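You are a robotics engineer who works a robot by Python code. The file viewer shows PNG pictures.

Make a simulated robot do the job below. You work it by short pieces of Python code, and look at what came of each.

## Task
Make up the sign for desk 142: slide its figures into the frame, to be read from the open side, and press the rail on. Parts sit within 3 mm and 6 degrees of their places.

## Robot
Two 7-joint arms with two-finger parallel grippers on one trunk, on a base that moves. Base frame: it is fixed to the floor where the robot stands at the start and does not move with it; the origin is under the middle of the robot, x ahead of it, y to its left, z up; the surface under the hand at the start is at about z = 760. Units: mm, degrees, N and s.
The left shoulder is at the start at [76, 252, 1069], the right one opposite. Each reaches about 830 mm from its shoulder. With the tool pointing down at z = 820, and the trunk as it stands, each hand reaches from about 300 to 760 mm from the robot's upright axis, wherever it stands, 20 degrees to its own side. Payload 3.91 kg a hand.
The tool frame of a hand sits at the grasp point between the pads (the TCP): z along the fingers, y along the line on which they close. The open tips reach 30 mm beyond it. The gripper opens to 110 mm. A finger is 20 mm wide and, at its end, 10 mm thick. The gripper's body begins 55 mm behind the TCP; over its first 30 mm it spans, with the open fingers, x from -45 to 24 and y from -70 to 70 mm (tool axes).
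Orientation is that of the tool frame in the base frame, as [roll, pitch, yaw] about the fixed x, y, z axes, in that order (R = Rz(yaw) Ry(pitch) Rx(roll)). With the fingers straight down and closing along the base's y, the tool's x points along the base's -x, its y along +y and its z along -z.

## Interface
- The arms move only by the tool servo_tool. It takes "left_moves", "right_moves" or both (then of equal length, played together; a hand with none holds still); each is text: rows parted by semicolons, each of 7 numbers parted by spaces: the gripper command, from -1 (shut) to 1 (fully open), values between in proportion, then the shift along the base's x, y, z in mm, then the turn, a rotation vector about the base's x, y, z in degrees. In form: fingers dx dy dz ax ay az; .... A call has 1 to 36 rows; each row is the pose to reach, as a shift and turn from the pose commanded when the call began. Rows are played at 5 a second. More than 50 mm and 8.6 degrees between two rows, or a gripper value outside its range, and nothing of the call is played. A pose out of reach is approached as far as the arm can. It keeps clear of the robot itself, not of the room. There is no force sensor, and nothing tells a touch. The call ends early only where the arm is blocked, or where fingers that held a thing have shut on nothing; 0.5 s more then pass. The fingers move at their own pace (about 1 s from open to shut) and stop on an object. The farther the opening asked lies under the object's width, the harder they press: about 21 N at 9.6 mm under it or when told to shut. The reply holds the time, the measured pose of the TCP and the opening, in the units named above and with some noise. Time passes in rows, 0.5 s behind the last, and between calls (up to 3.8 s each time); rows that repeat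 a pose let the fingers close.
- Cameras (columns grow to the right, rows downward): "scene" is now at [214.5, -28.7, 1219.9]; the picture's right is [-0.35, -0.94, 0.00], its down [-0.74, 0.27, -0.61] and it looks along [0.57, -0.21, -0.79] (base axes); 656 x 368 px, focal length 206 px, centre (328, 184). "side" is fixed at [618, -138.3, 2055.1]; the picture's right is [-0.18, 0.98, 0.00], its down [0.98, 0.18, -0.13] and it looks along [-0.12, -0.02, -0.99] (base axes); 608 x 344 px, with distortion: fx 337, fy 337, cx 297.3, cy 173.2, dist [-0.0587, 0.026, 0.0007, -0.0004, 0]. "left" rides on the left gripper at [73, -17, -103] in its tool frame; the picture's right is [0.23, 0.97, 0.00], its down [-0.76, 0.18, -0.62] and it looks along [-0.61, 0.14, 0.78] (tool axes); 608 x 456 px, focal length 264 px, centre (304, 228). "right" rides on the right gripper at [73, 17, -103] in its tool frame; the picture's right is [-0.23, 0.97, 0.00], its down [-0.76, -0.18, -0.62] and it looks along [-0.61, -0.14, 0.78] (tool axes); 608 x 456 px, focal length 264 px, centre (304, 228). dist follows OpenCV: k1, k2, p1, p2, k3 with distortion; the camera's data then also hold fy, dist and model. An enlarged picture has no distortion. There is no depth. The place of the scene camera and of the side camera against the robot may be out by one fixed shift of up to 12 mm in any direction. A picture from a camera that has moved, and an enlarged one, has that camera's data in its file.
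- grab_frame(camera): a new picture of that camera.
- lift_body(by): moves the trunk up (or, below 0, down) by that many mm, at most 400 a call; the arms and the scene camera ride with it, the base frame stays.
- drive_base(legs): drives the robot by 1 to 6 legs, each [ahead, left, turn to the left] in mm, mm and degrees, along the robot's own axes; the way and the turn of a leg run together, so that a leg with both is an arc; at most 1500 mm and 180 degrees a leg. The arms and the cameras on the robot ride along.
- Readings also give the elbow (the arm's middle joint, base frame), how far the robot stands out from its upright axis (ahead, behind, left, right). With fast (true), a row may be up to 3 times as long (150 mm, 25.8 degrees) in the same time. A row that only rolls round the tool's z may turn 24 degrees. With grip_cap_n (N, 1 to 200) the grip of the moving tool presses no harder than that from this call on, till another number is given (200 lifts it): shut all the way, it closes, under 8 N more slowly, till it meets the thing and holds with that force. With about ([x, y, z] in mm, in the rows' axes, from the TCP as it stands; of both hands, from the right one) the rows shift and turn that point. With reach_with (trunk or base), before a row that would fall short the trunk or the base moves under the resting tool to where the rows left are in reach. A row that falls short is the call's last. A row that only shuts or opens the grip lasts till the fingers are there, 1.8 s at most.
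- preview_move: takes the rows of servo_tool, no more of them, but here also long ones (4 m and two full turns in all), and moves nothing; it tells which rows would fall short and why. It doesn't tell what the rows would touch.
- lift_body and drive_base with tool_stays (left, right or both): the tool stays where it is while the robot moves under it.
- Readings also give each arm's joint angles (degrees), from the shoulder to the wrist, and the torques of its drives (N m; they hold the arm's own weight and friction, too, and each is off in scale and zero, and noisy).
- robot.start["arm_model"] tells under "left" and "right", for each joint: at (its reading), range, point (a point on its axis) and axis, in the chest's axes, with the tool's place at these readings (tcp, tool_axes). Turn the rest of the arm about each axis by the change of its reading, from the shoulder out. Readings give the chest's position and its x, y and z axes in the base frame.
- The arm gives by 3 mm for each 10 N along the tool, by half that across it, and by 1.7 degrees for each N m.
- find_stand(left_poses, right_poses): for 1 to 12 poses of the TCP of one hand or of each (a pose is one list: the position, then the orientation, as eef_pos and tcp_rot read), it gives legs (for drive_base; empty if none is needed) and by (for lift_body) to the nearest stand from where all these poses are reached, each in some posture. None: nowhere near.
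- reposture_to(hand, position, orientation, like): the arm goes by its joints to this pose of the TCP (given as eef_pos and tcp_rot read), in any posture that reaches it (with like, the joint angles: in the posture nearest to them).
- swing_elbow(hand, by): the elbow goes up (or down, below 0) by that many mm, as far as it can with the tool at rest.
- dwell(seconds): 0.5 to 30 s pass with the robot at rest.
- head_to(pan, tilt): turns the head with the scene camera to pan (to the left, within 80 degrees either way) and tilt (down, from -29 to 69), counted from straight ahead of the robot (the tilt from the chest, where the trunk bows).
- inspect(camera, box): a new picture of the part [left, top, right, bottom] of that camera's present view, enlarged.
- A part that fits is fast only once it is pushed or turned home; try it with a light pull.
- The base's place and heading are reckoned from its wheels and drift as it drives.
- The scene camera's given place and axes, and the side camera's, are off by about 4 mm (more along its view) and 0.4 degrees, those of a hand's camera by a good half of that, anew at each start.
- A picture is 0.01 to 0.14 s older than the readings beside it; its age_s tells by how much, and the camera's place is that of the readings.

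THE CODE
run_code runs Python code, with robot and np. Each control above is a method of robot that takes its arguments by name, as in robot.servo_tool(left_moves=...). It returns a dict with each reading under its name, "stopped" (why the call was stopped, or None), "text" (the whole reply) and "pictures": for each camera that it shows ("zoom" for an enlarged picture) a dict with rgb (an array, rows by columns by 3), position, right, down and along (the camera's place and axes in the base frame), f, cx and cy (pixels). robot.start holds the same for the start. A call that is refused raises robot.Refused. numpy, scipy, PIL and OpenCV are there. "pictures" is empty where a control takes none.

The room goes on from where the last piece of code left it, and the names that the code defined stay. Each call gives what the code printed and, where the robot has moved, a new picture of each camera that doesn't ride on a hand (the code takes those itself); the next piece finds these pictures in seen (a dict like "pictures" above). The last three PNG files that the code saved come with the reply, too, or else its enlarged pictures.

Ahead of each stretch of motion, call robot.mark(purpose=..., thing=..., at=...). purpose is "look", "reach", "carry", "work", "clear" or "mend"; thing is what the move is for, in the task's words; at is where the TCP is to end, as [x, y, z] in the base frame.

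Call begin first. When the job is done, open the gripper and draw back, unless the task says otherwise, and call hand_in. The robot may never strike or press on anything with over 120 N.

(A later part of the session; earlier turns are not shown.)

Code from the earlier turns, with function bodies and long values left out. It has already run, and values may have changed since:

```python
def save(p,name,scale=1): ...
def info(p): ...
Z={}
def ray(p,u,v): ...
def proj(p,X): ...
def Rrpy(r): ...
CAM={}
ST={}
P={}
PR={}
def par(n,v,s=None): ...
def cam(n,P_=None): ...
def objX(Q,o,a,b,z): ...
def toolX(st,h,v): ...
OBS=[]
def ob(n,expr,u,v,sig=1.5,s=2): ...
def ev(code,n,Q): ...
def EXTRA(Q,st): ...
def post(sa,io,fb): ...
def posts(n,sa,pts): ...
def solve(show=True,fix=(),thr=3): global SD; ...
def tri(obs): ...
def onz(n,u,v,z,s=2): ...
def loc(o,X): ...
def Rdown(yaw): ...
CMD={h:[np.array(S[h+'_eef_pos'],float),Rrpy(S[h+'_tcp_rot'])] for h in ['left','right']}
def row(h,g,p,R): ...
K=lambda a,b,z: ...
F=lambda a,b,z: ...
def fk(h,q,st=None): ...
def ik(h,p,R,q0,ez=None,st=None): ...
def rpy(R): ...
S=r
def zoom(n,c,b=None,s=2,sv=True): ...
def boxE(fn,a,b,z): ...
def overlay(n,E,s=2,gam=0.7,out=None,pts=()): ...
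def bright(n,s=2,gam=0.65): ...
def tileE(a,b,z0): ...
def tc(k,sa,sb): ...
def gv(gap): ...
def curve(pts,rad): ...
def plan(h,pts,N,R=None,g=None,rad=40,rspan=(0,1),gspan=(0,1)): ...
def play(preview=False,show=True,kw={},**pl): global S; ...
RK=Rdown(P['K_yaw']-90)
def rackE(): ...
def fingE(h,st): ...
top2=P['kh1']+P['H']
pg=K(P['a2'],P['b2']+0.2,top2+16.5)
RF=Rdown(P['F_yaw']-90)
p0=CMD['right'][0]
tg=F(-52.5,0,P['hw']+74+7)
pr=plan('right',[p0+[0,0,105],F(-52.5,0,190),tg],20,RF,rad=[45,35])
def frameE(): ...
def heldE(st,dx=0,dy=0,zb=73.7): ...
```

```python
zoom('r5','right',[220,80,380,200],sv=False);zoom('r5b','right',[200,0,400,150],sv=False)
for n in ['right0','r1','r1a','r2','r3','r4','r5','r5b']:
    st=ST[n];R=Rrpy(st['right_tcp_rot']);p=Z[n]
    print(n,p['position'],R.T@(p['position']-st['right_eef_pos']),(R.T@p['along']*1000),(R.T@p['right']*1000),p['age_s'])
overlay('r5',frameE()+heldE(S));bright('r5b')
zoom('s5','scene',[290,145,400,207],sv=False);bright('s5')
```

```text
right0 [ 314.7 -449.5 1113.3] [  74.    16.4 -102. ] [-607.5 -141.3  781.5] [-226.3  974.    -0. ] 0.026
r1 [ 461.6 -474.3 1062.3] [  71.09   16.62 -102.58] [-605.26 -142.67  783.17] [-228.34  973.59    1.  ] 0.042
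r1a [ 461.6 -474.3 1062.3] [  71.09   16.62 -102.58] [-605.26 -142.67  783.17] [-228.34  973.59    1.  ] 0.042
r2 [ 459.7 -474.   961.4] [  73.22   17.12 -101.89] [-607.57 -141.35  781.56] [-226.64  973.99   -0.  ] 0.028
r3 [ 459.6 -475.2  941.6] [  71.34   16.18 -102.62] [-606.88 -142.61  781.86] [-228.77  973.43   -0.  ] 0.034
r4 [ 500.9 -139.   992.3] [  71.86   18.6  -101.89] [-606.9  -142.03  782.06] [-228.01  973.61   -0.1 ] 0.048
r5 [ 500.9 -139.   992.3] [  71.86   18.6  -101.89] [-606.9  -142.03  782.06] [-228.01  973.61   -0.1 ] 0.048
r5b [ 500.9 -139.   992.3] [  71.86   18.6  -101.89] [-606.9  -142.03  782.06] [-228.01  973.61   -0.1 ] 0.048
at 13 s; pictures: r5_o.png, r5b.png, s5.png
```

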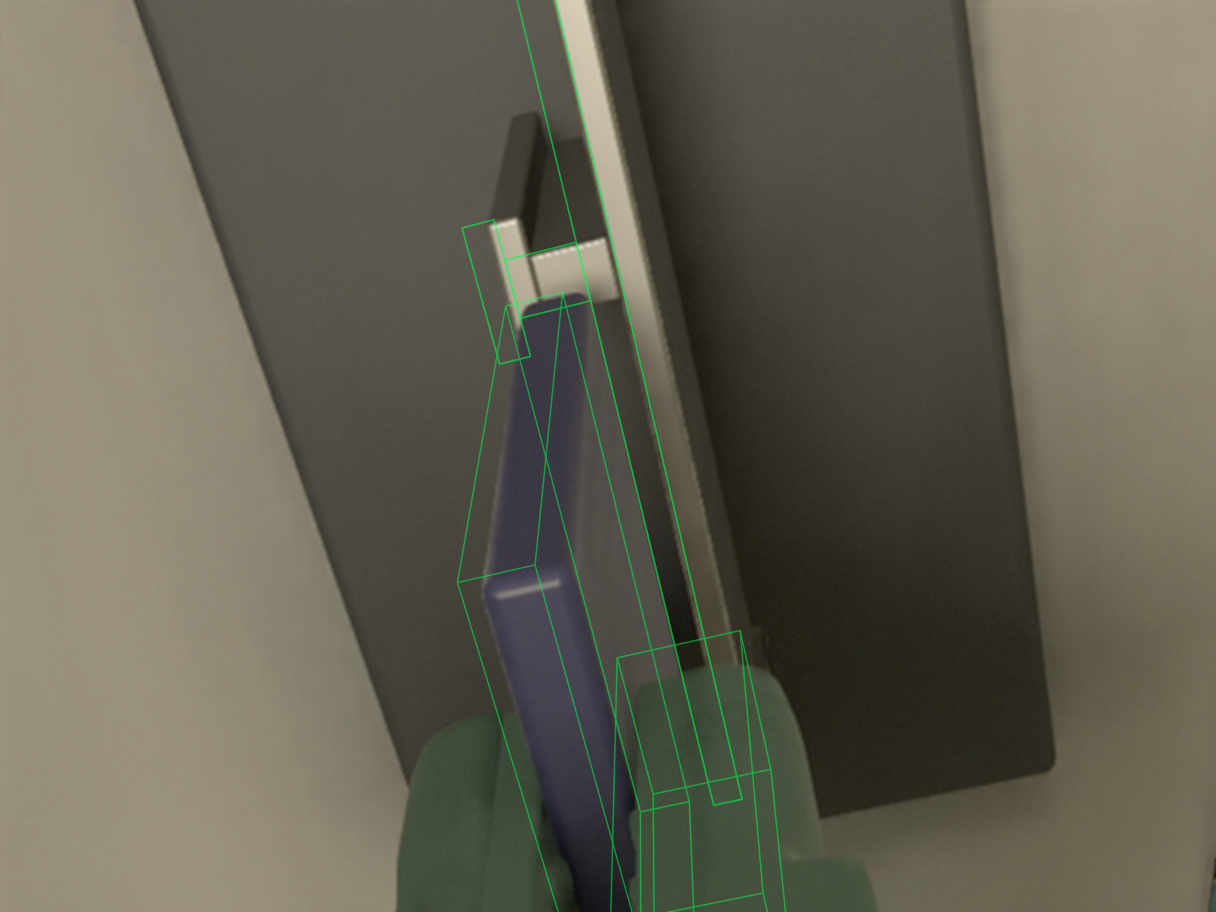

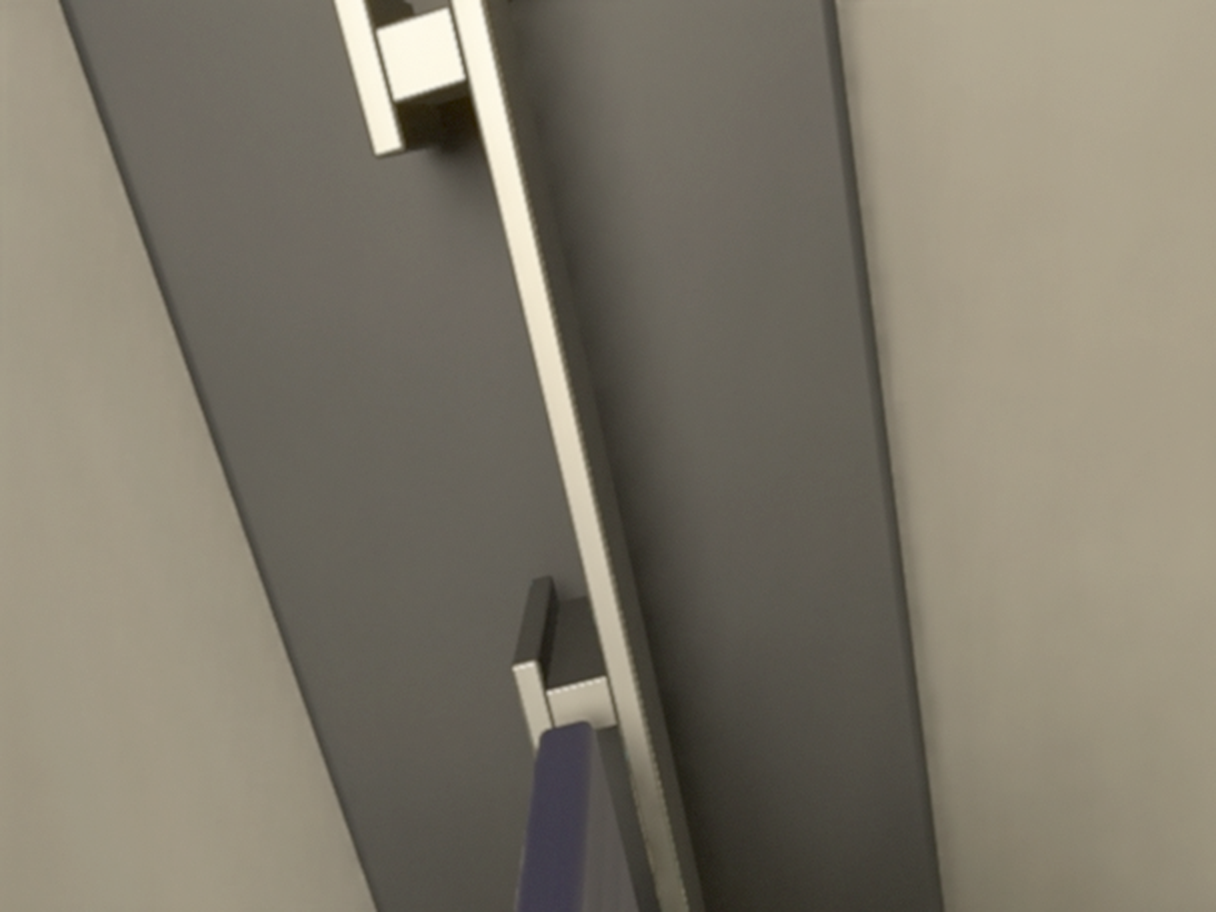

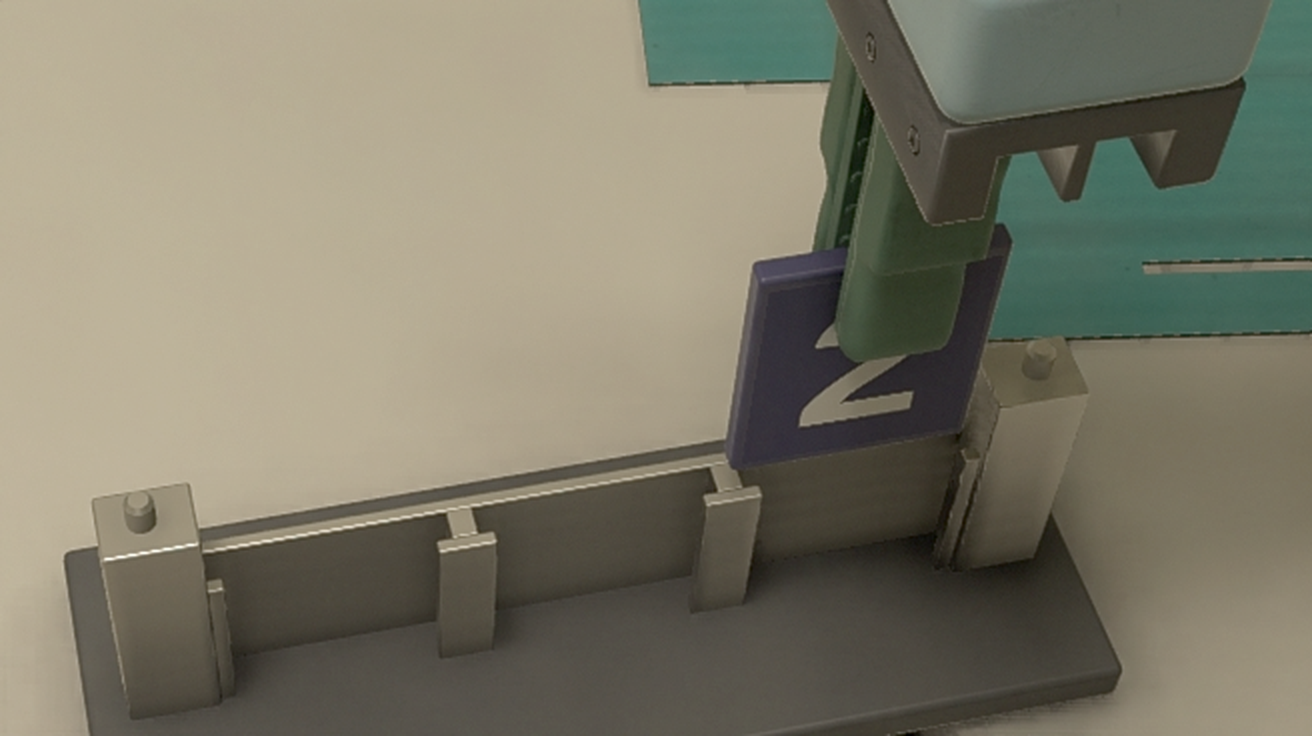

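```python
import math,time
def rodr(v):
    x,y,z=[a*math.pi/180 for a in v];t=math.sqrt(x*x+y*y+z*z)
    Kx=np.array([[0,-z,y],[z,0,-x],[-y,x,0]])
    return np.eye(3)+Kx+Kx@Kx/2 if t<1e-5 else np.eye(3)+math.sin(t)/t*Kx+(1-math.cos(t))/t/t*Kx@Kx
def ortho(M): U,_,Vt=np.linalg.svd(M);return U@Vt
MNT={'right':(np.array([73,17,-102.6]),ortho(np.array([[-.2263,.974,0],[-.7613,-.1769,-.6238],[-.6075,-.1413,.7815]]).T)),
     'left':(np.array([73,-17,-102.6]),ortho(np.array([[.2263,.974,0],[-.7613,.1769,-.6238],[-.6075,.1413,.7815]]).T))}
HP={};CM={}
def sid(st): return 's%d'%round(st['time_s']*10)
def reg(st,h,cmd=None):
    k=sid(st)+h
    if k in HP and cmd is None: return k
    R=Rrpy(st[h+'_tcp_rot']);ps=[np.array(st[h+'_eef_pos'],float)];Rs=[R]
    for n in Z:
        if CAM.get(n)==h and n in ST and sid(ST[n])==sid(st):
            p=Z[n];R2=ortho(np.stack([p['right'],p['down'],p['along']],1))@MNT[h][1].T;Rs.append(R2);ps.append(p['position']-R2@MNT[h][0]);break
    if cmd is not None: ps.append(np.array(cmd))
    HP[k]=(np.mean(ps,0),ortho(np.mean(Rs,0)))
    for a in 'xyz': par(k+'t'+a,0,.6);par(k+'r'+a,0,.08)
    return k
def hand(Q,st,h):
    k=reg(st,h);p,R=HP[k]
    return p+[Q[k+'t'+a] for a in 'xyz'],rodr([Q[k+'r'+a] for a in 'xyz'])@R
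def cam(n,Q=None):
    Q=P if Q is None else Q;p=Z[n];c=CAM[n]
    if c in MNT:
        hp_,R=hand(Q,ST[n],c);pos=hp_+R@MNT[c][0];M=R@MNT[c][1]
    else:
        if n not in CM or CM[n][0] is not p: CM[n]=(p,ortho(np.stack([p['right'],p['down'],p['along']],1)))
        pos=p['position'];M=CM[n][1]
        if c=='scene' and n in ST:
            k=sid(ST[n])+'sc'
            if k+'x' not in P:
                for a in 'xyz': par(k+a,0,.4)
            pos=pos+[Q[k+a] for a in 'xyz']
    M2=M@rodr([Q[c+'_r'+k] for k in 'xyz'])
    return dict(position=pos+M@np.array([Q[c+'_t'+k] for k in 'xyz']),right=M2[:,0],down=M2[:,1],along=M2[:,2],f=p['f'],cx=p['cx'],cy=p['cy'])
def toolX(st,h,v,Q=None):
    p,R=hand(P if Q is None else Q,st,h);return p+R@np.array(v)
def heldX(Q,st,h,k,v): return toolX(st,h,np.array([Q[k+a] for a in 'xyz'])+rodr([Q[k+'r'+a] for a in 'xyz'])@np.array(v),Q)
def ev(code,n,Q):
    st=ST.get(n)
    env=dict(F=lambda a,b,z:objX(Q,'F',a,b,z),K=lambda a,b,z:objX(Q,'K',a,b,z),O=lambda o,a,b,z:objX(Q,o,a,b,z),
      T=lambda h,x,y,z:toolX(st,h,[x,y,z],Q),tip=lambda h,sx,sy:toolX(st,h,[sx*Q['fw'],sy*(st[h+'_finger_gap']/2+Q['fe']),Q['fL']],Q),
      HT=lambda k,x,y,z:heldX(Q,st,'right',k,[x,y,z]),HL=lambda k,x,y,z:heldX(Q,st,'left',k,[x,y,z]),
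      pt=lambda k:np.array([Q[k+'_x'],Q[k+'_y'],Q[k+'_z']]),tp=lambda k:np.array([Q[k+'_x'],Q[k+'_y'],Q['zt']+0.5]),np=np)
    return eval(code,env,Q)
class Rec:
    def __init__(s): s.k=set()
    def __getitem__(s,k): v=P[k];s.k.add(k);return v
def resid(o,Q):
    n,e,c,u,v,s=o;X=ev(c,n,Q);cm=cam(n,Q)
    if isinstance(X,tuple):
        A,B=proj(cm,X[0]),proj(cm,X[1]);d=(B-A)/np.linalg.norm(B-A)
        return np.atleast_1d(((u-A[0])*d[1]-(v-A[1])*d[0])/s)
    return (proj(cm,X)-[u,v])/s
def solve(show=(),it=4,thr=3):
    deps=[]
    for o in OBS: r=Rec();resid(o,r);deps.append(sorted(r.k))
    keys=sorted(set(sum(deps,[])));ix={k:i for i,k in enumerate(keys)};global SD,COV,KEYS
    for _ in range(it):
        A=np.diag([1/PR[k][1]**2 for k in keys]);b=np.array([-(P[k]-PR[k][0])/PR[k][1]**2 for k in keys])
        for o,d in zip(OBS,deps):
            r0=resid(o,P);J=np.zeros((len(r0),len(d)))
            for j,k in enumerate(d):
                v=P[k];P[k]=v+1e-3;J[:,j]=(resid(o,P)-r0)/1e-3;P[k]=v
            w=1/np.sqrt(1+(r0**2).mean()/4) if _>0 else 1;ii=[ix[k] for k in d]
            A[np.ix_(ii,ii)]+=w*J.T@J;b[ii]-=w*J.T@r0
        dx=np.linalg.solve(A,b)
        for k,x in zip(keys,dx): P[k]+=float(x)
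    COV=np.linalg.inv(A);KEYS=keys;SD=dict(zip(keys,np.sqrt(np.diag(COV))));rr=[resid(o,P) for o in OBS]
    print('rms',np.sqrt((np.concatenate(rr)**2).mean()))
    for o,q in zip(OBS,rr):
        if np.abs(q).max()>thr: print('  out',o[0],o[1],q)
    print(', '.join(f"{k}={P[k]:.2f}±{SD[k]:.2f}" for k in keys if show==True and not k[1:2].isdigit() or show!=True and any(k.startswith(x) for x in show)))
def ln(n,e,pts,sig=1.5,s=2):
    pts=np.array(pts,float);OBS.append((n,e,compile(e,'e','eval'),pts[:,0]/s,pts[:,1]/s,sig/s))
def newheld(k,z=16):
    for a,v,s in [('x',0,2),('y',0,.3),('z',z,2),('rx',0,.5),('ry',0,.5),('rz',0,.3)]: par(k+a,v,s)
# slot shape
par('sf',-3.2,1);par('sb',3.2,1);par('wb',6.2,1);par('dw',2.5,1);par('hb',12,3)
def Tobs(n,s,d,sig=1.2):
    E={'lf+':f"F({s}*ta+tw,tb,hw)",'lb+':f"F({s}*ta+tw,sf,hw)",'lf-':f"F({s}*ta-tw,tb,hw)",'lb-':f"F({s}*ta-tw,sf,hw)",'df+':f"F({s}*ta+dw,sf,hw)",'db+':f"F({s}*ta+dw,sb,hw)",'df-':f"F({s}*ta-dw,sf,hw)",'db-':f"F({s}*ta-dw,sb,hw)",'Bf+':f"F({s}*ta+tw,tb,hb)",'Bb+':f"F({s}*ta+tw,sf,hb)",'Bf-':f"F({s}*ta-tw,tb,hb)"}
    for k,q in d.items(): ob(n,E[k],*q,sig*(2 if k[0]=='B' else 1))
def hc(k,sa,sb,bot): return f"HT('{k}',{sa}*W,{sb}*TH,{'H' if bot else 0})"
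Tobs('r4',-1,{'lf+':(489,225),'lb+':(519,218),'df+':(531,257),'db+':(606,238),'db-':(620,298),'Bf+':(512,117),'Bb+':(538,110)})
Tobs('r5b',1,{'lf-':(376,156),'lb-':(406,149),'df+':(376,30),'db+':(450,8),'db-':(467,79),'df-':(394,101)})
ln('r4',"F(-80,sb,hw),F(80,sb,hw)",[(556,4),(704,660)]);ln('r4',"F(-80,wb,hw),F(80,wb,hw)",[(590,4),(734,660)])
newheld('h2')
for sa,sb,bot,u,v in [(1,-1,1,522,306),(1,1,1,587,291),(1,-1,0,483,594),(1,1,0,572,573)]: ob('r4',hc('h2',sa,sb,bot),u,v,2)
ln('r4',hc('h2',1,1,1)+','+hc('h2',-1,1,1),[(592,310),(680,672)])
for sa,sb,bot,u,v in [(1,1,0,752,262),(-1,1,0,1006,224),(-1,-1,0,1014,241),(1,-1,1,733,470),(-1,-1,1,962,432),(1,1,1,726,452),(1,-1,0,760,281)]: ob('s5',hc('h2',sa,sb,bot),u,v,1.5)
Tobs('s5',-1,{'lf+':(706,503),'lf-':(761,495),'Bf+':(692,613),'Bf-':(744,603)});Tobs('s5',1,{'lf+':(439,550),'lf-':(496,541),'Bf+':(440,658),'Bf-':(494,649)})
posts('s5',1,[(103,559),(199,543),(189,484),(92,499)]);posts('s5',-1,[(1089,393),(1003,407),None,(1063,337)])
solve(True)
def rep(k,a0):
    for sa in (1,-1): print('bottom',sa,loc('F',heldX(P,S,'right',k,[sa*P['W'],0,P['H']])),'top',loc('F',heldX(P,S,'right',k,[sa*P['W'],0,0])))
    print('bottom centre',loc('F',heldX(P,S,'right',k,[0,0,P['H']])),'slot',a0*2*P['ta'],(P['sf']+P['sb'])/2,'hw',P['hw'],'hb',P['hb'],'hand',loc('F',hand(P,S,'right')[0]),'cmd',loc('F',CMD['right'][0]),[round(P[k+a],2) for a in ['x','y','z','rx','ry','rz']])
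rep('h2',-1)
```

```text
rms 0.7023710027887377
F_x=480.46±0.42, F_y=-155.89±0.40, F_yaw=-7.86±0.08, H=58.00±0.24, K_x=414.18±0.42, K_y=-571.47±0.50, K_yaw=-32.23±0.09, TH=2.79±0.04, W=24.77±0.06, dw=2.48±0.03, fL=30.44±0.74, fe=0.88±0.14, fw=9.53±0.15, hb=11.74±0.54, hg=77.31±0.44, hp=70.35±0.39, hw=51.70±0.39, kd1=60.07±0.31, kd2=59.38±0.32, kh1=7.35±0.50, kh2=49.48±0.46, kl=139.71±0.24, left_rx=-0.17±0.11, left_ry=0.05±0.09, left_rz=0.07±0.09, left_tx=-0.08±0.23, left_ty=1.63±0.54, left_tz=-1.13±0.67, pa=91.52±0.14, pd=7.51±0.06, pw=9.45±0.05, right_rx=0.12±0.08, right_ry=0.01±0.07, right_rz=0.09±0.07, right_tx=1.00±0.20, right_ty=-0.36±0.51, right_tz=-0.15±0.63, sb=3.60±0.13, scene_rx=-0.29±0.09, scene_ry=0.17±0.06, scene_rz=-0.36±0.06, scene_tx=-3.81±0.71, scene_ty=9.32±0.91, scene_tz=2.15±0.95, sf=-3.19±0.13, side_rx=-0.33±0.16, side_ry=0.03±0.16, side_rz=-0.19±0.08, side_tx=2.25±3.40, side_ty=0.28±3.52, side_tz=3.34±1.87, sx=23.52±0.26, sy1=45.81±0.19, sy2=25.16±0.14, sz=-63.84±0.75, ta=28.09±0.07, tb=-5.96±0.10, tw=5.85±0.04, wb=6.51±0.16, zt=758.62±0.95
bottom 1 [-27.51  -1.2   58.67] top [-27.52  -0.96 116.67]
bottom -1 [-77.05  -1.29  58.66] top [-77.06  -1.06 116.66]
bottom centre [-52.28  -1.25  58.66] slot -56.170549747764284 0.20563198306845698 hw 51.701042342045135 hb 11.735494783638007 hand [-52.88  -0.99 131.51] cmd [-52.43  -0.52 133.  ] [0.62, 0.02, 14.84, 0.04, 0.12, -0.05]
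at 13 s; pictures: none, as the robot has not moved
```

```python
def dF(a,b,z): return F(a,b,z)-F(0,0,0)
play(right=plan('right',[CMD['right'][0]+dF(-3.8,1.45,-5)],3))
def heldE(k,st=None): return boxE(lambda x,y,z:heldX(P,st or S,'right',k,[x,y,z]),(-P['W'],P['W']),(-P['TH'],P['TH']),(0,P['H']))
zoom('r6','right',[220,80,380,200],sv=False);bright('r6')
zoom('s6','scene',[290,145,400,207],sv=False);bright('s6')
```

```text
right t 14.2 pos [474.1, -212.1, 886.4] err [ 0.41 -0.38 -0.22] [-0.07  0.21 -0.06] gap 5.0 
  q [112.7, 47.3, -77.9, 113.7, -93.3, 97.5, -16.5] tq [19.3, 0.17, 11.35, 0.22, -0.02, -0.07, -0.08] elbow [320.0, -477.8, 1036.6]
at 14 s; pictures: scene, side, r6.png, s6.png
```

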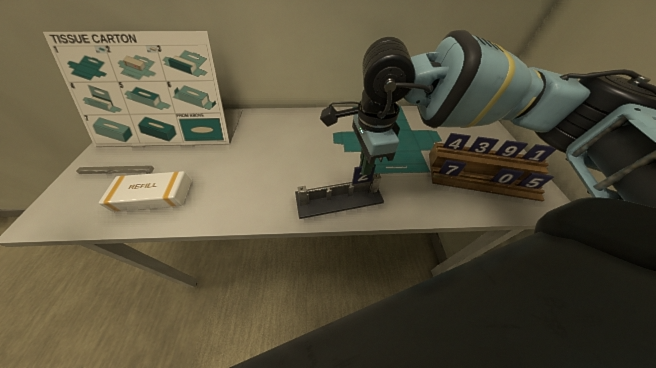

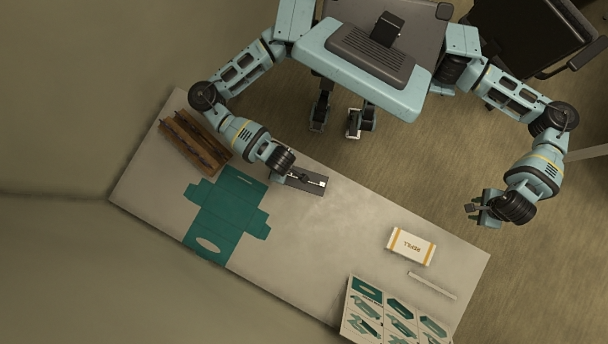

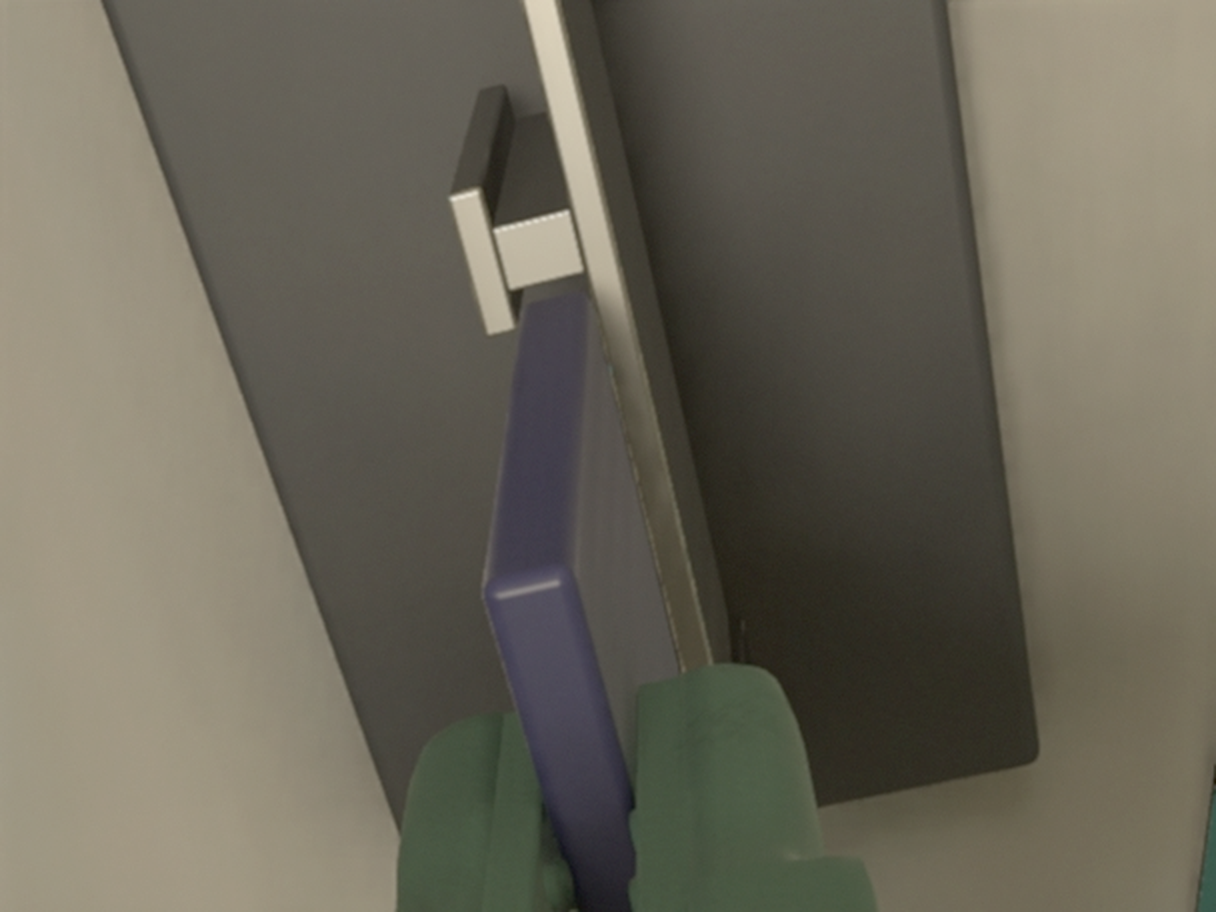

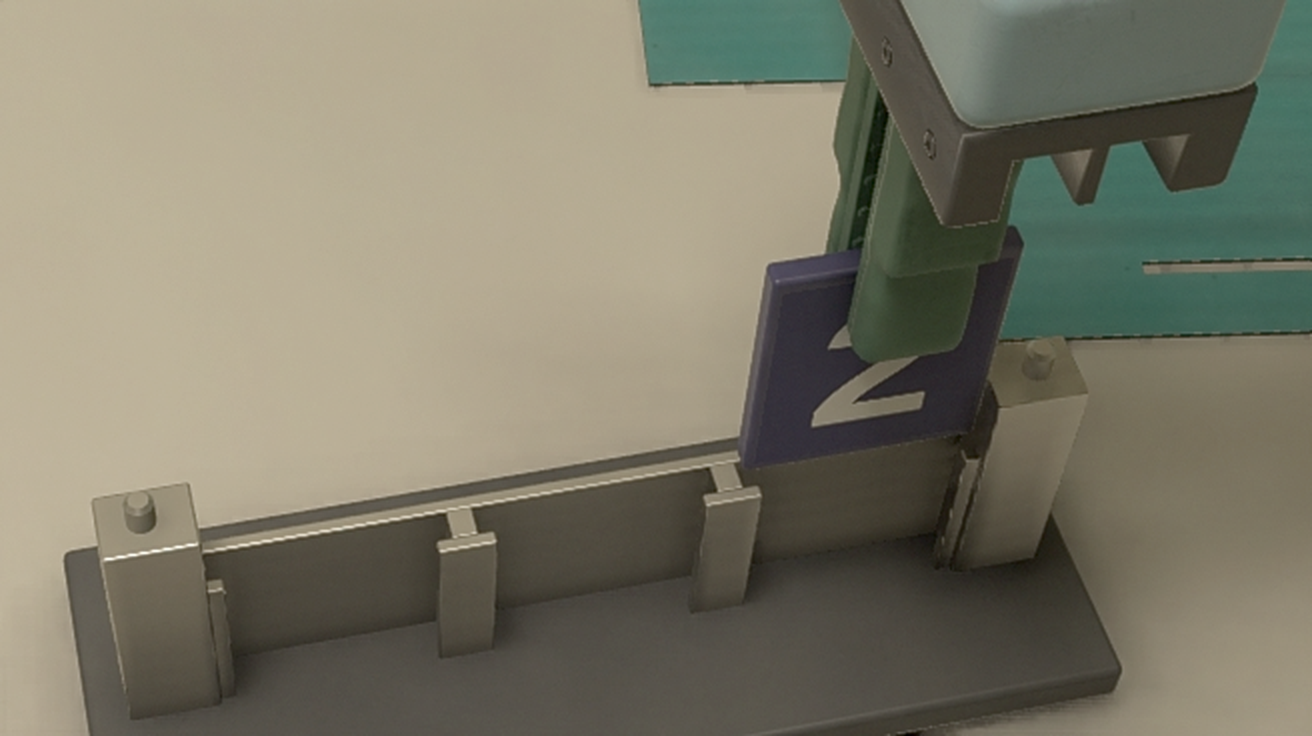

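```python
def copyobs(a,b,test):
    for o in list(OBS):
        if o[0]==a and test(o[1]): OBS.append((b,)+o[1:])
copyobs('r4','r6',lambda e:'HT' in e);copyobs('s5','s6',lambda e:'HT' not in e)
Tobs('r6',-1,{'lf+':(450,197),'lb+':(480,189),'lf-':(487,335),'lb-':(516,328),'df+':(493,230),'db+':(570,210),'db-':(584,271),'df-':(509,290),'Bf+':(479,91),'Bb+':(506,84)})
ln('r6',"F(-80,sb,hw),F(80,sb,hw)",[(523,4)]);ln('r6',"F(-80,wb,hw),F(80,wb,hw)",[(558,4),(712,660)])
for sa,sb,bot,u,v in [(1,1,0,766,265),(-1,1,0,1017,227),(-1,-1,0,1025,244),(1,-1,1,746,470),(-1,-1,1,974,432),(1,1,1,739,452),(1,-1,0,774,284)]: ob('s6',hc('h2',sa,sb,bot),u,v,1.5)
solve(['W','TH','sf','sb','hb','H'],it=2);rep('h2',-1)
```

```text
rms 0.7078200925461854
H=57.85±0.22, TH=2.78±0.03, W=24.78±0.06, hb=11.76±0.46, sb=3.62±0.12, sf=-3.18±0.12
bottom 1 [-31.33   0.92  54.9 ] top [-31.35   1.11 112.75]
bottom -1 [-80.89   0.88  54.88] top [-80.91   1.07 112.73]
bottom centre [-56.11   0.9   54.89] slot -56.15065726376445 0.21834457847595923 hw 51.66372896479364 hb 11.759122898489537 hand [-56.71   1.11 127.64] cmd [-56.21   0.92 127.97] [0.61, 0.03, 14.9, 0.03, 0.13, -0.06]
at 14 s; pictures: none, as the robot has not moved
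```

```python
robot.mark(purpose='work',thing='figure 2',at=F(-56,0,85).round(1).tolist())
p0=CMD['right'][0]
play(right=[(-1,p0+dF(0,b,z),RF) for b,z in [(-.7,-.8),(-.75,-2),(-.75,-4),(-.75,-6.5),(-.75,-8.5)]])
zoom('r7','right',[220,80,380,200],sv=False);bright('r7')
zoom('s7','scene',[290,145,400,207],sv=False);bright('s7')
```

```text
right t 15.5 pos [473.5, -211.9, 878.6] err [ 0.55 -0.28  0.48] [-0.17  0.23 -0.06] gap 5.0 
  q [111.9, 47.4, -78.4, 113.8, -94.2, 96.9, -16.4] tq [18.84, 1.13, 11.42, 0.78, -0.03, -0.27, -0.12] elbow [319.1, -475.1, 1035.0]
at 16 s; pictures: scene, side, r7.png, s7.png
```

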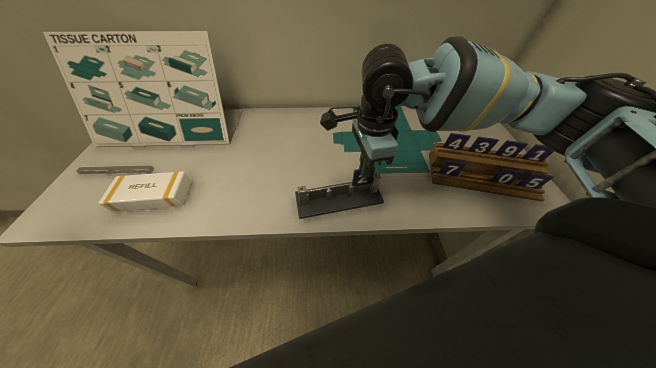

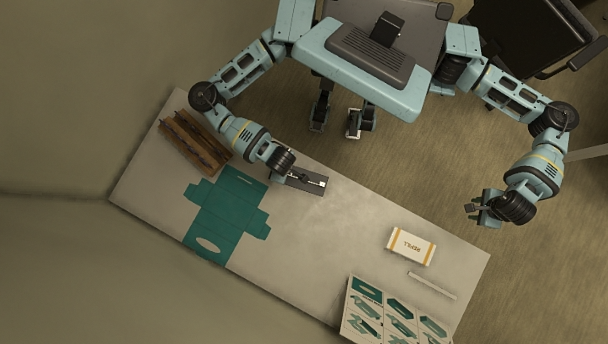

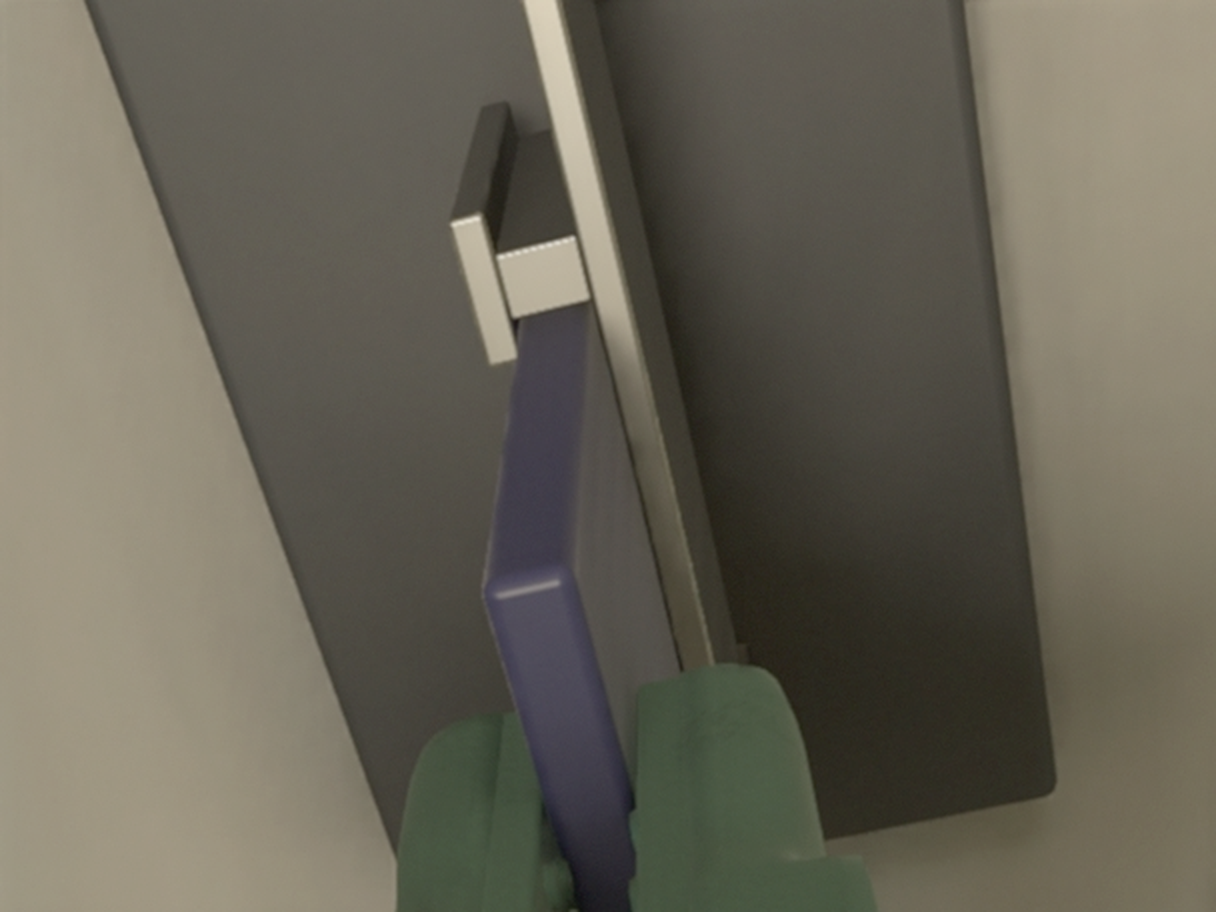

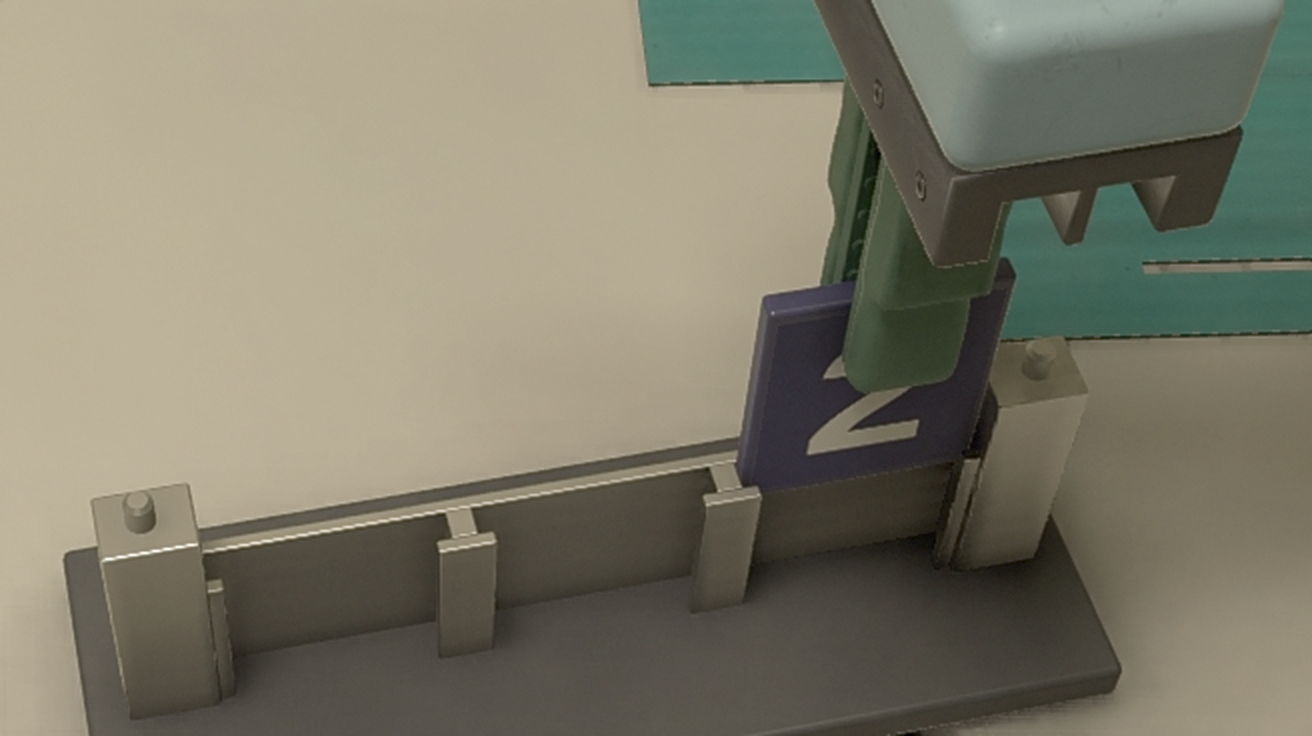

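```python
play(right=plan('right',[CMD['right'][0]+dF(0,0,-34.5)],6))
zoom('r8','right',[220,80,380,200],sv=False);bright('r8')
print(loc('F',CMD['right'][0]))
if abs(S['right_eef_pos'][2]-CMD['right'][0][2])<2.5 and not S['stopped']:
    robot.mark(purpose='clear',thing='figure 2',at=(CMD['right'][0]+[0,0,30]).round(1).tolist())
    p0=CMD['right'][0]
    play(right=[(gv(26),p0,RF)])
    RK=Rdown(P['K_yaw']-90);top4=P['kh2']+P['H']
    robot.mark(purpose='reach',thing='figure 4',at=K(P['a4'],P['b4'],top4+15.5).round(1).tolist())
    pr=plan('right',[p0+[0,0,90],K(P['a4'],P['b4'],top4+85),K(P['a4'],P['b4'],top4+37)],17,RK,rad=[60,35],rspan=(.08,.95))
    if 'every row' in play(True,right=pr): play(right=pr)
    zoom('r9','right',[190,90,430,270],sv=False);overlay('r9',rackE())
    zoom('s9','scene',[290,155,400,217],sv=False);bright('s9')
```

```text
right t 17.0 pos [472.6, -212.5, 842.9] err [-0.35 -0.88 -0.72] [-0.17  0.23 -0.16] gap 5.0 
  q [108.3, 47.4, -80.1, 113.4, -98.2, 93.8, -16.9] tq [19.09, -0.32, 11.13, 0.91, 0.03, -0.59, -0.03] elbow [316.7, -478.3, 1020.5]
[-56.21   0.17  84.97]
right t 17.6 pos [472.6, -212.4, 842.9] err [-0.35 -0.78 -0.72] [ 0.31  0.06 -0.16] gap 25.9 
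  q [108.1, 47.7, -79.9, 113.6, -98.1, 93.3, -17.1] tq [18.82, 1.65, 11.43, 1.0, 0.02, -0.05, -0.08] elbow [317.7, -478.3, 1019.7]
every row is in reach
right t 21.3 pos [494.5, -502.5, 902.7] err [ 0.89 -1.59 -0.38] [ 0.17 -0.11  0.13] gap 25.9 
  q [110.6, 74.1, -73.0, 91.8, -92.6, 96.5, -40.7] tq [15.57, 2.35, 11.78, 0.62, 0.02, -0.11, -0.04] elbow [193.4, -564.2, 1057.7]
at 21 s; pictures: scene, side, r8.png, r9_o.png, s9.png
```

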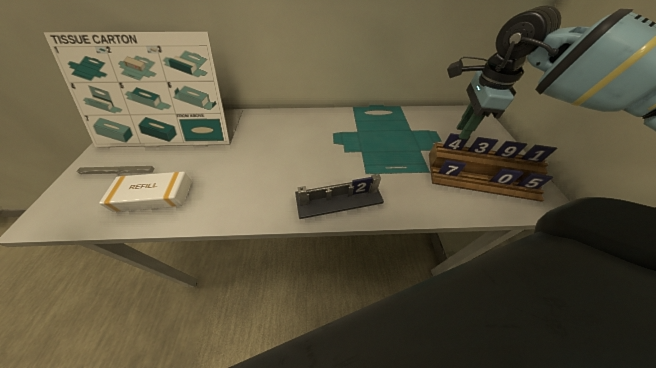

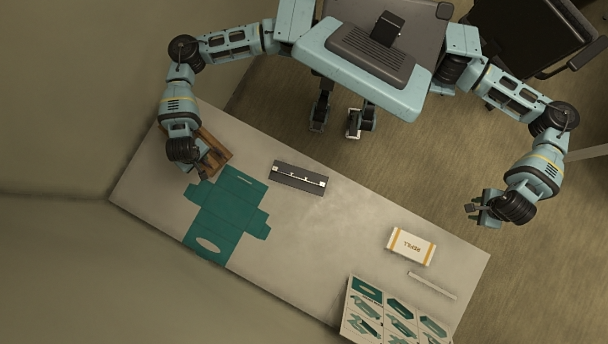

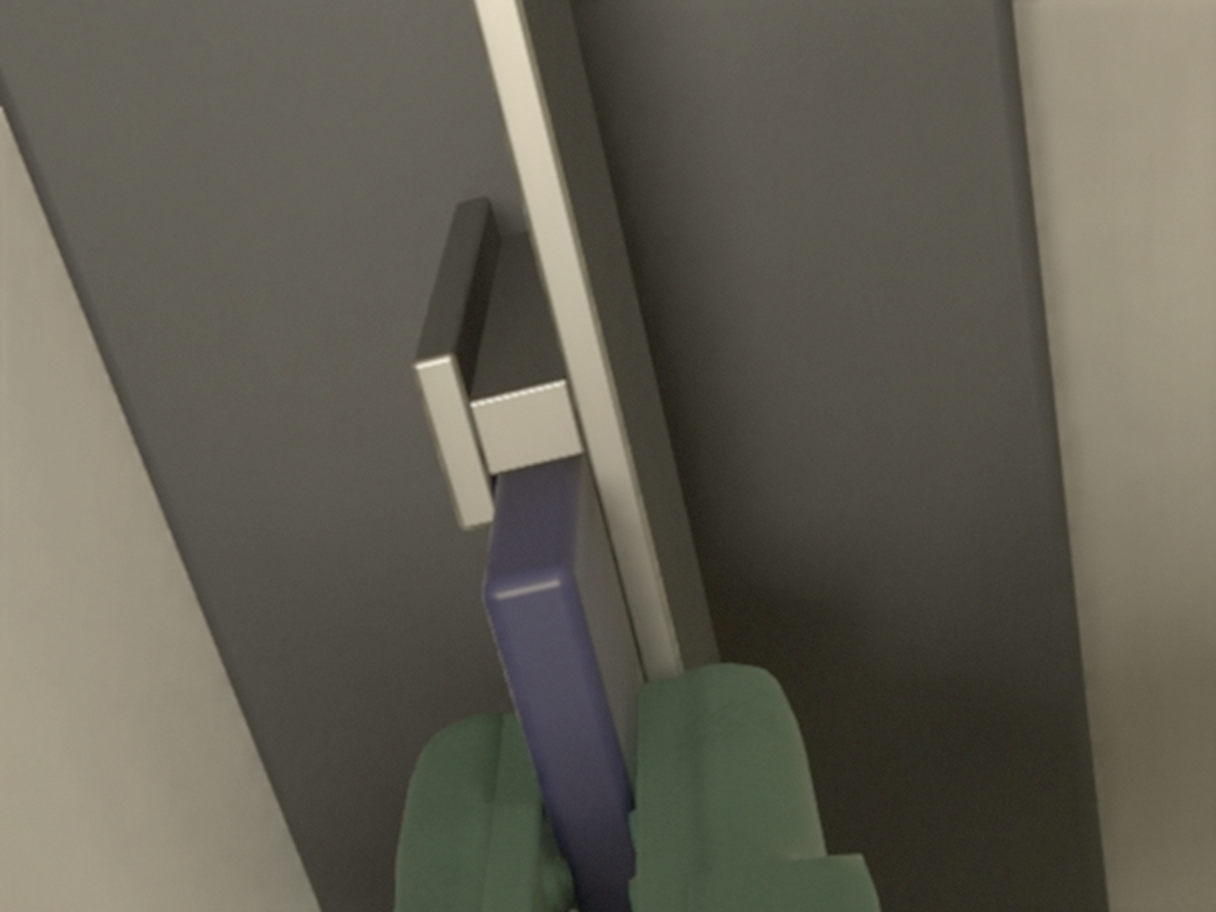

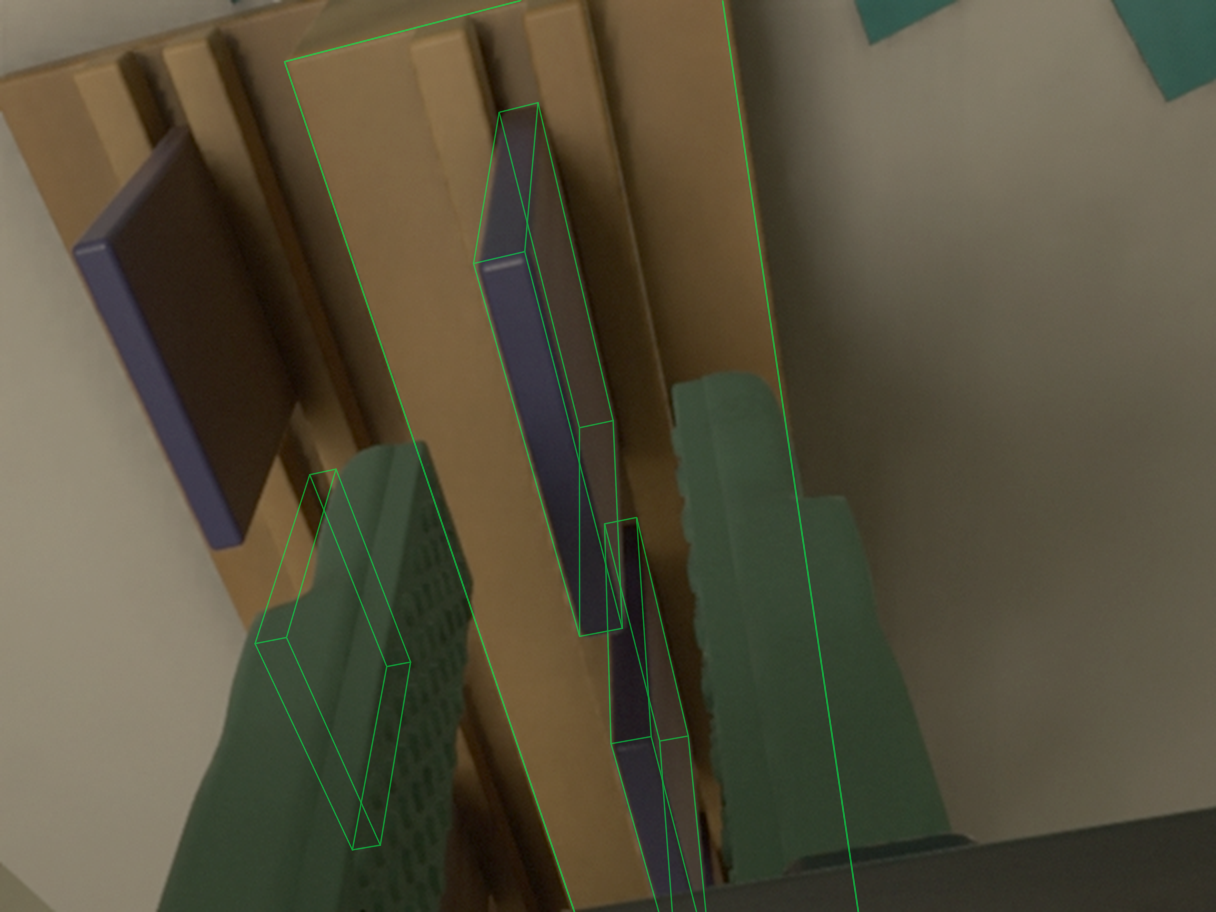

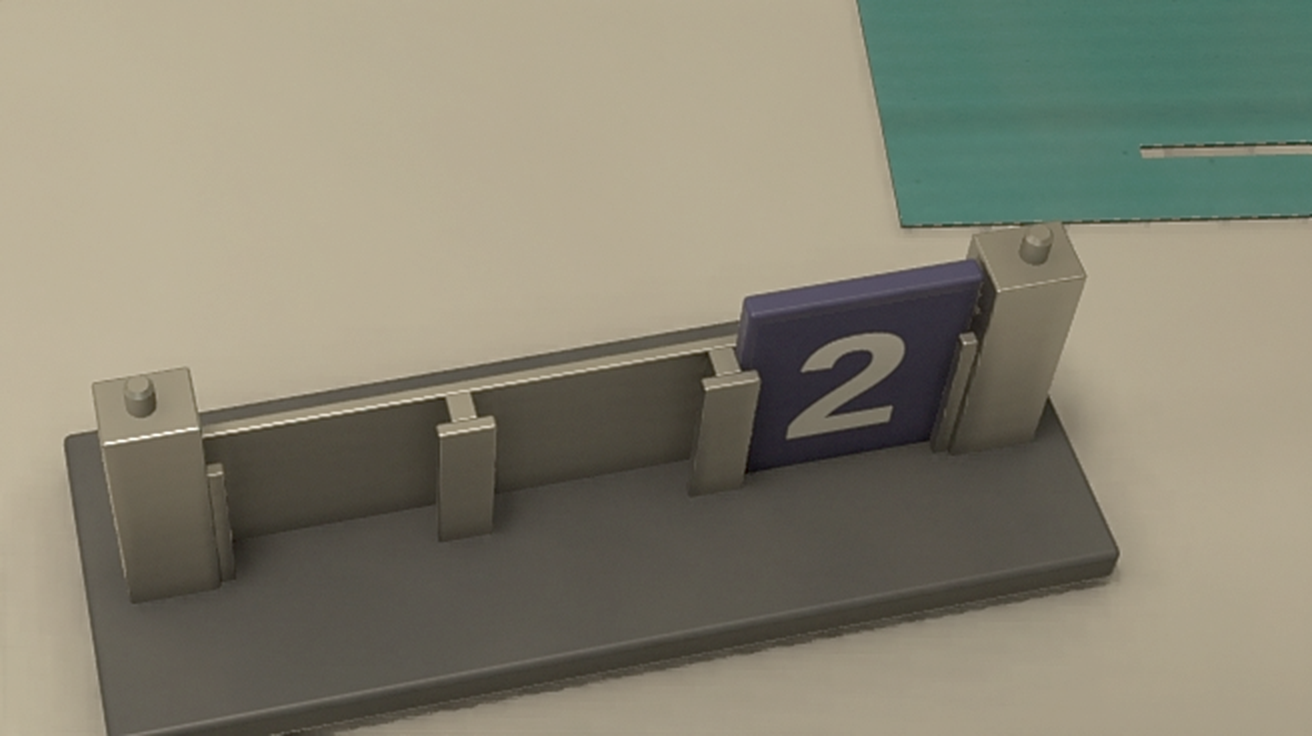

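```python
for sa,sb,u,v in [(1,-1,478,268),(1,1,528,256),(-1,1,622,629),(-1,-1,580,636)]: ob('r9',tc('4',sa,sb),u,v,2)
ob('r9',"K(kl,0,kh2)",285,62,2)
solve(['a4','b4','a1','b1','K_'],it=2)
hl=loc('K',hand(P,S,'right')[0]);cl=loc('K',CMD['right'][0]);print(hl,cl)
top4=P['kh2']+P['H']
pg=K(P['a4']-.5*(hl-cl)[0],P['b4']-.5*(hl-cl)[1],top4+15.8)
pr=plan('right',[pg],4,RK,gv(20));pr+=[(-1,pg,RK)]
play(right=pr)
zoom('r10','right',[190,90,430,270],sv=False);bright('r10')
if 4<S['right_finger_gap']<6.5:
    robot.mark(purpose='carry',thing='figure 4',at=F(0,0,85).round(1).tolist())
    tg=F(1.0,0.2,P['hw']+73.5+5.5)
    pr=plan('right',[pg+[0,0,65],F(1,0,190),tg],20,RF,rad=[35,35],rspan=(.1,.95))
    if 'every row' in play(True,right=pr): play(right=pr)
    zoom('r11','right',[220,80,380,200],sv=False);bright('r11')
    zoom('s11','scene',[290,145,400,207],sv=False);bright('s11')
```

```text
rms 0.7069667348112109
K_x=414.17±0.39, K_y=-571.39±0.43, K_yaw=-32.25±0.08, a1=-102.75±0.28, a4=101.86±0.24, b1=29.63±0.24, b4=29.64±0.20
[101.63  31.02 143.8 ] [102.    29.58 144.42]
right t 22.9 pos [493.8, -502.2, 881.2] err [ 0.72 -1.68 -0.62] [ 0.17 -0.11  0.13] gap 5.0 
  q [108.3, 74.3, -73.6, 92.2, -93.2, 93.6, -40.6] tq [15.33, 2.71, 11.9, -0.01, 0.03, -0.02, -0.07] elbow [194.0, -563.4, 1054.5]
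every row is in reach
right t 27.4 pos [482.1, -155.4, 890.5] err [ 1.25 -0.43  1.18] [-0.01 -0.1  -0.16] gap 5.0 
  q [117.2, 38.3, -82.9, 109.6, -91.8, 95.1, -11.0] tq [20.5, -0.64, 11.53, -0.1, -0.01, -0.11, -0.11] elbow [355.0, -436.0, 1053.6]
at 27 s; pictures: scene, side, r10.png, r11.png, s11.png
```

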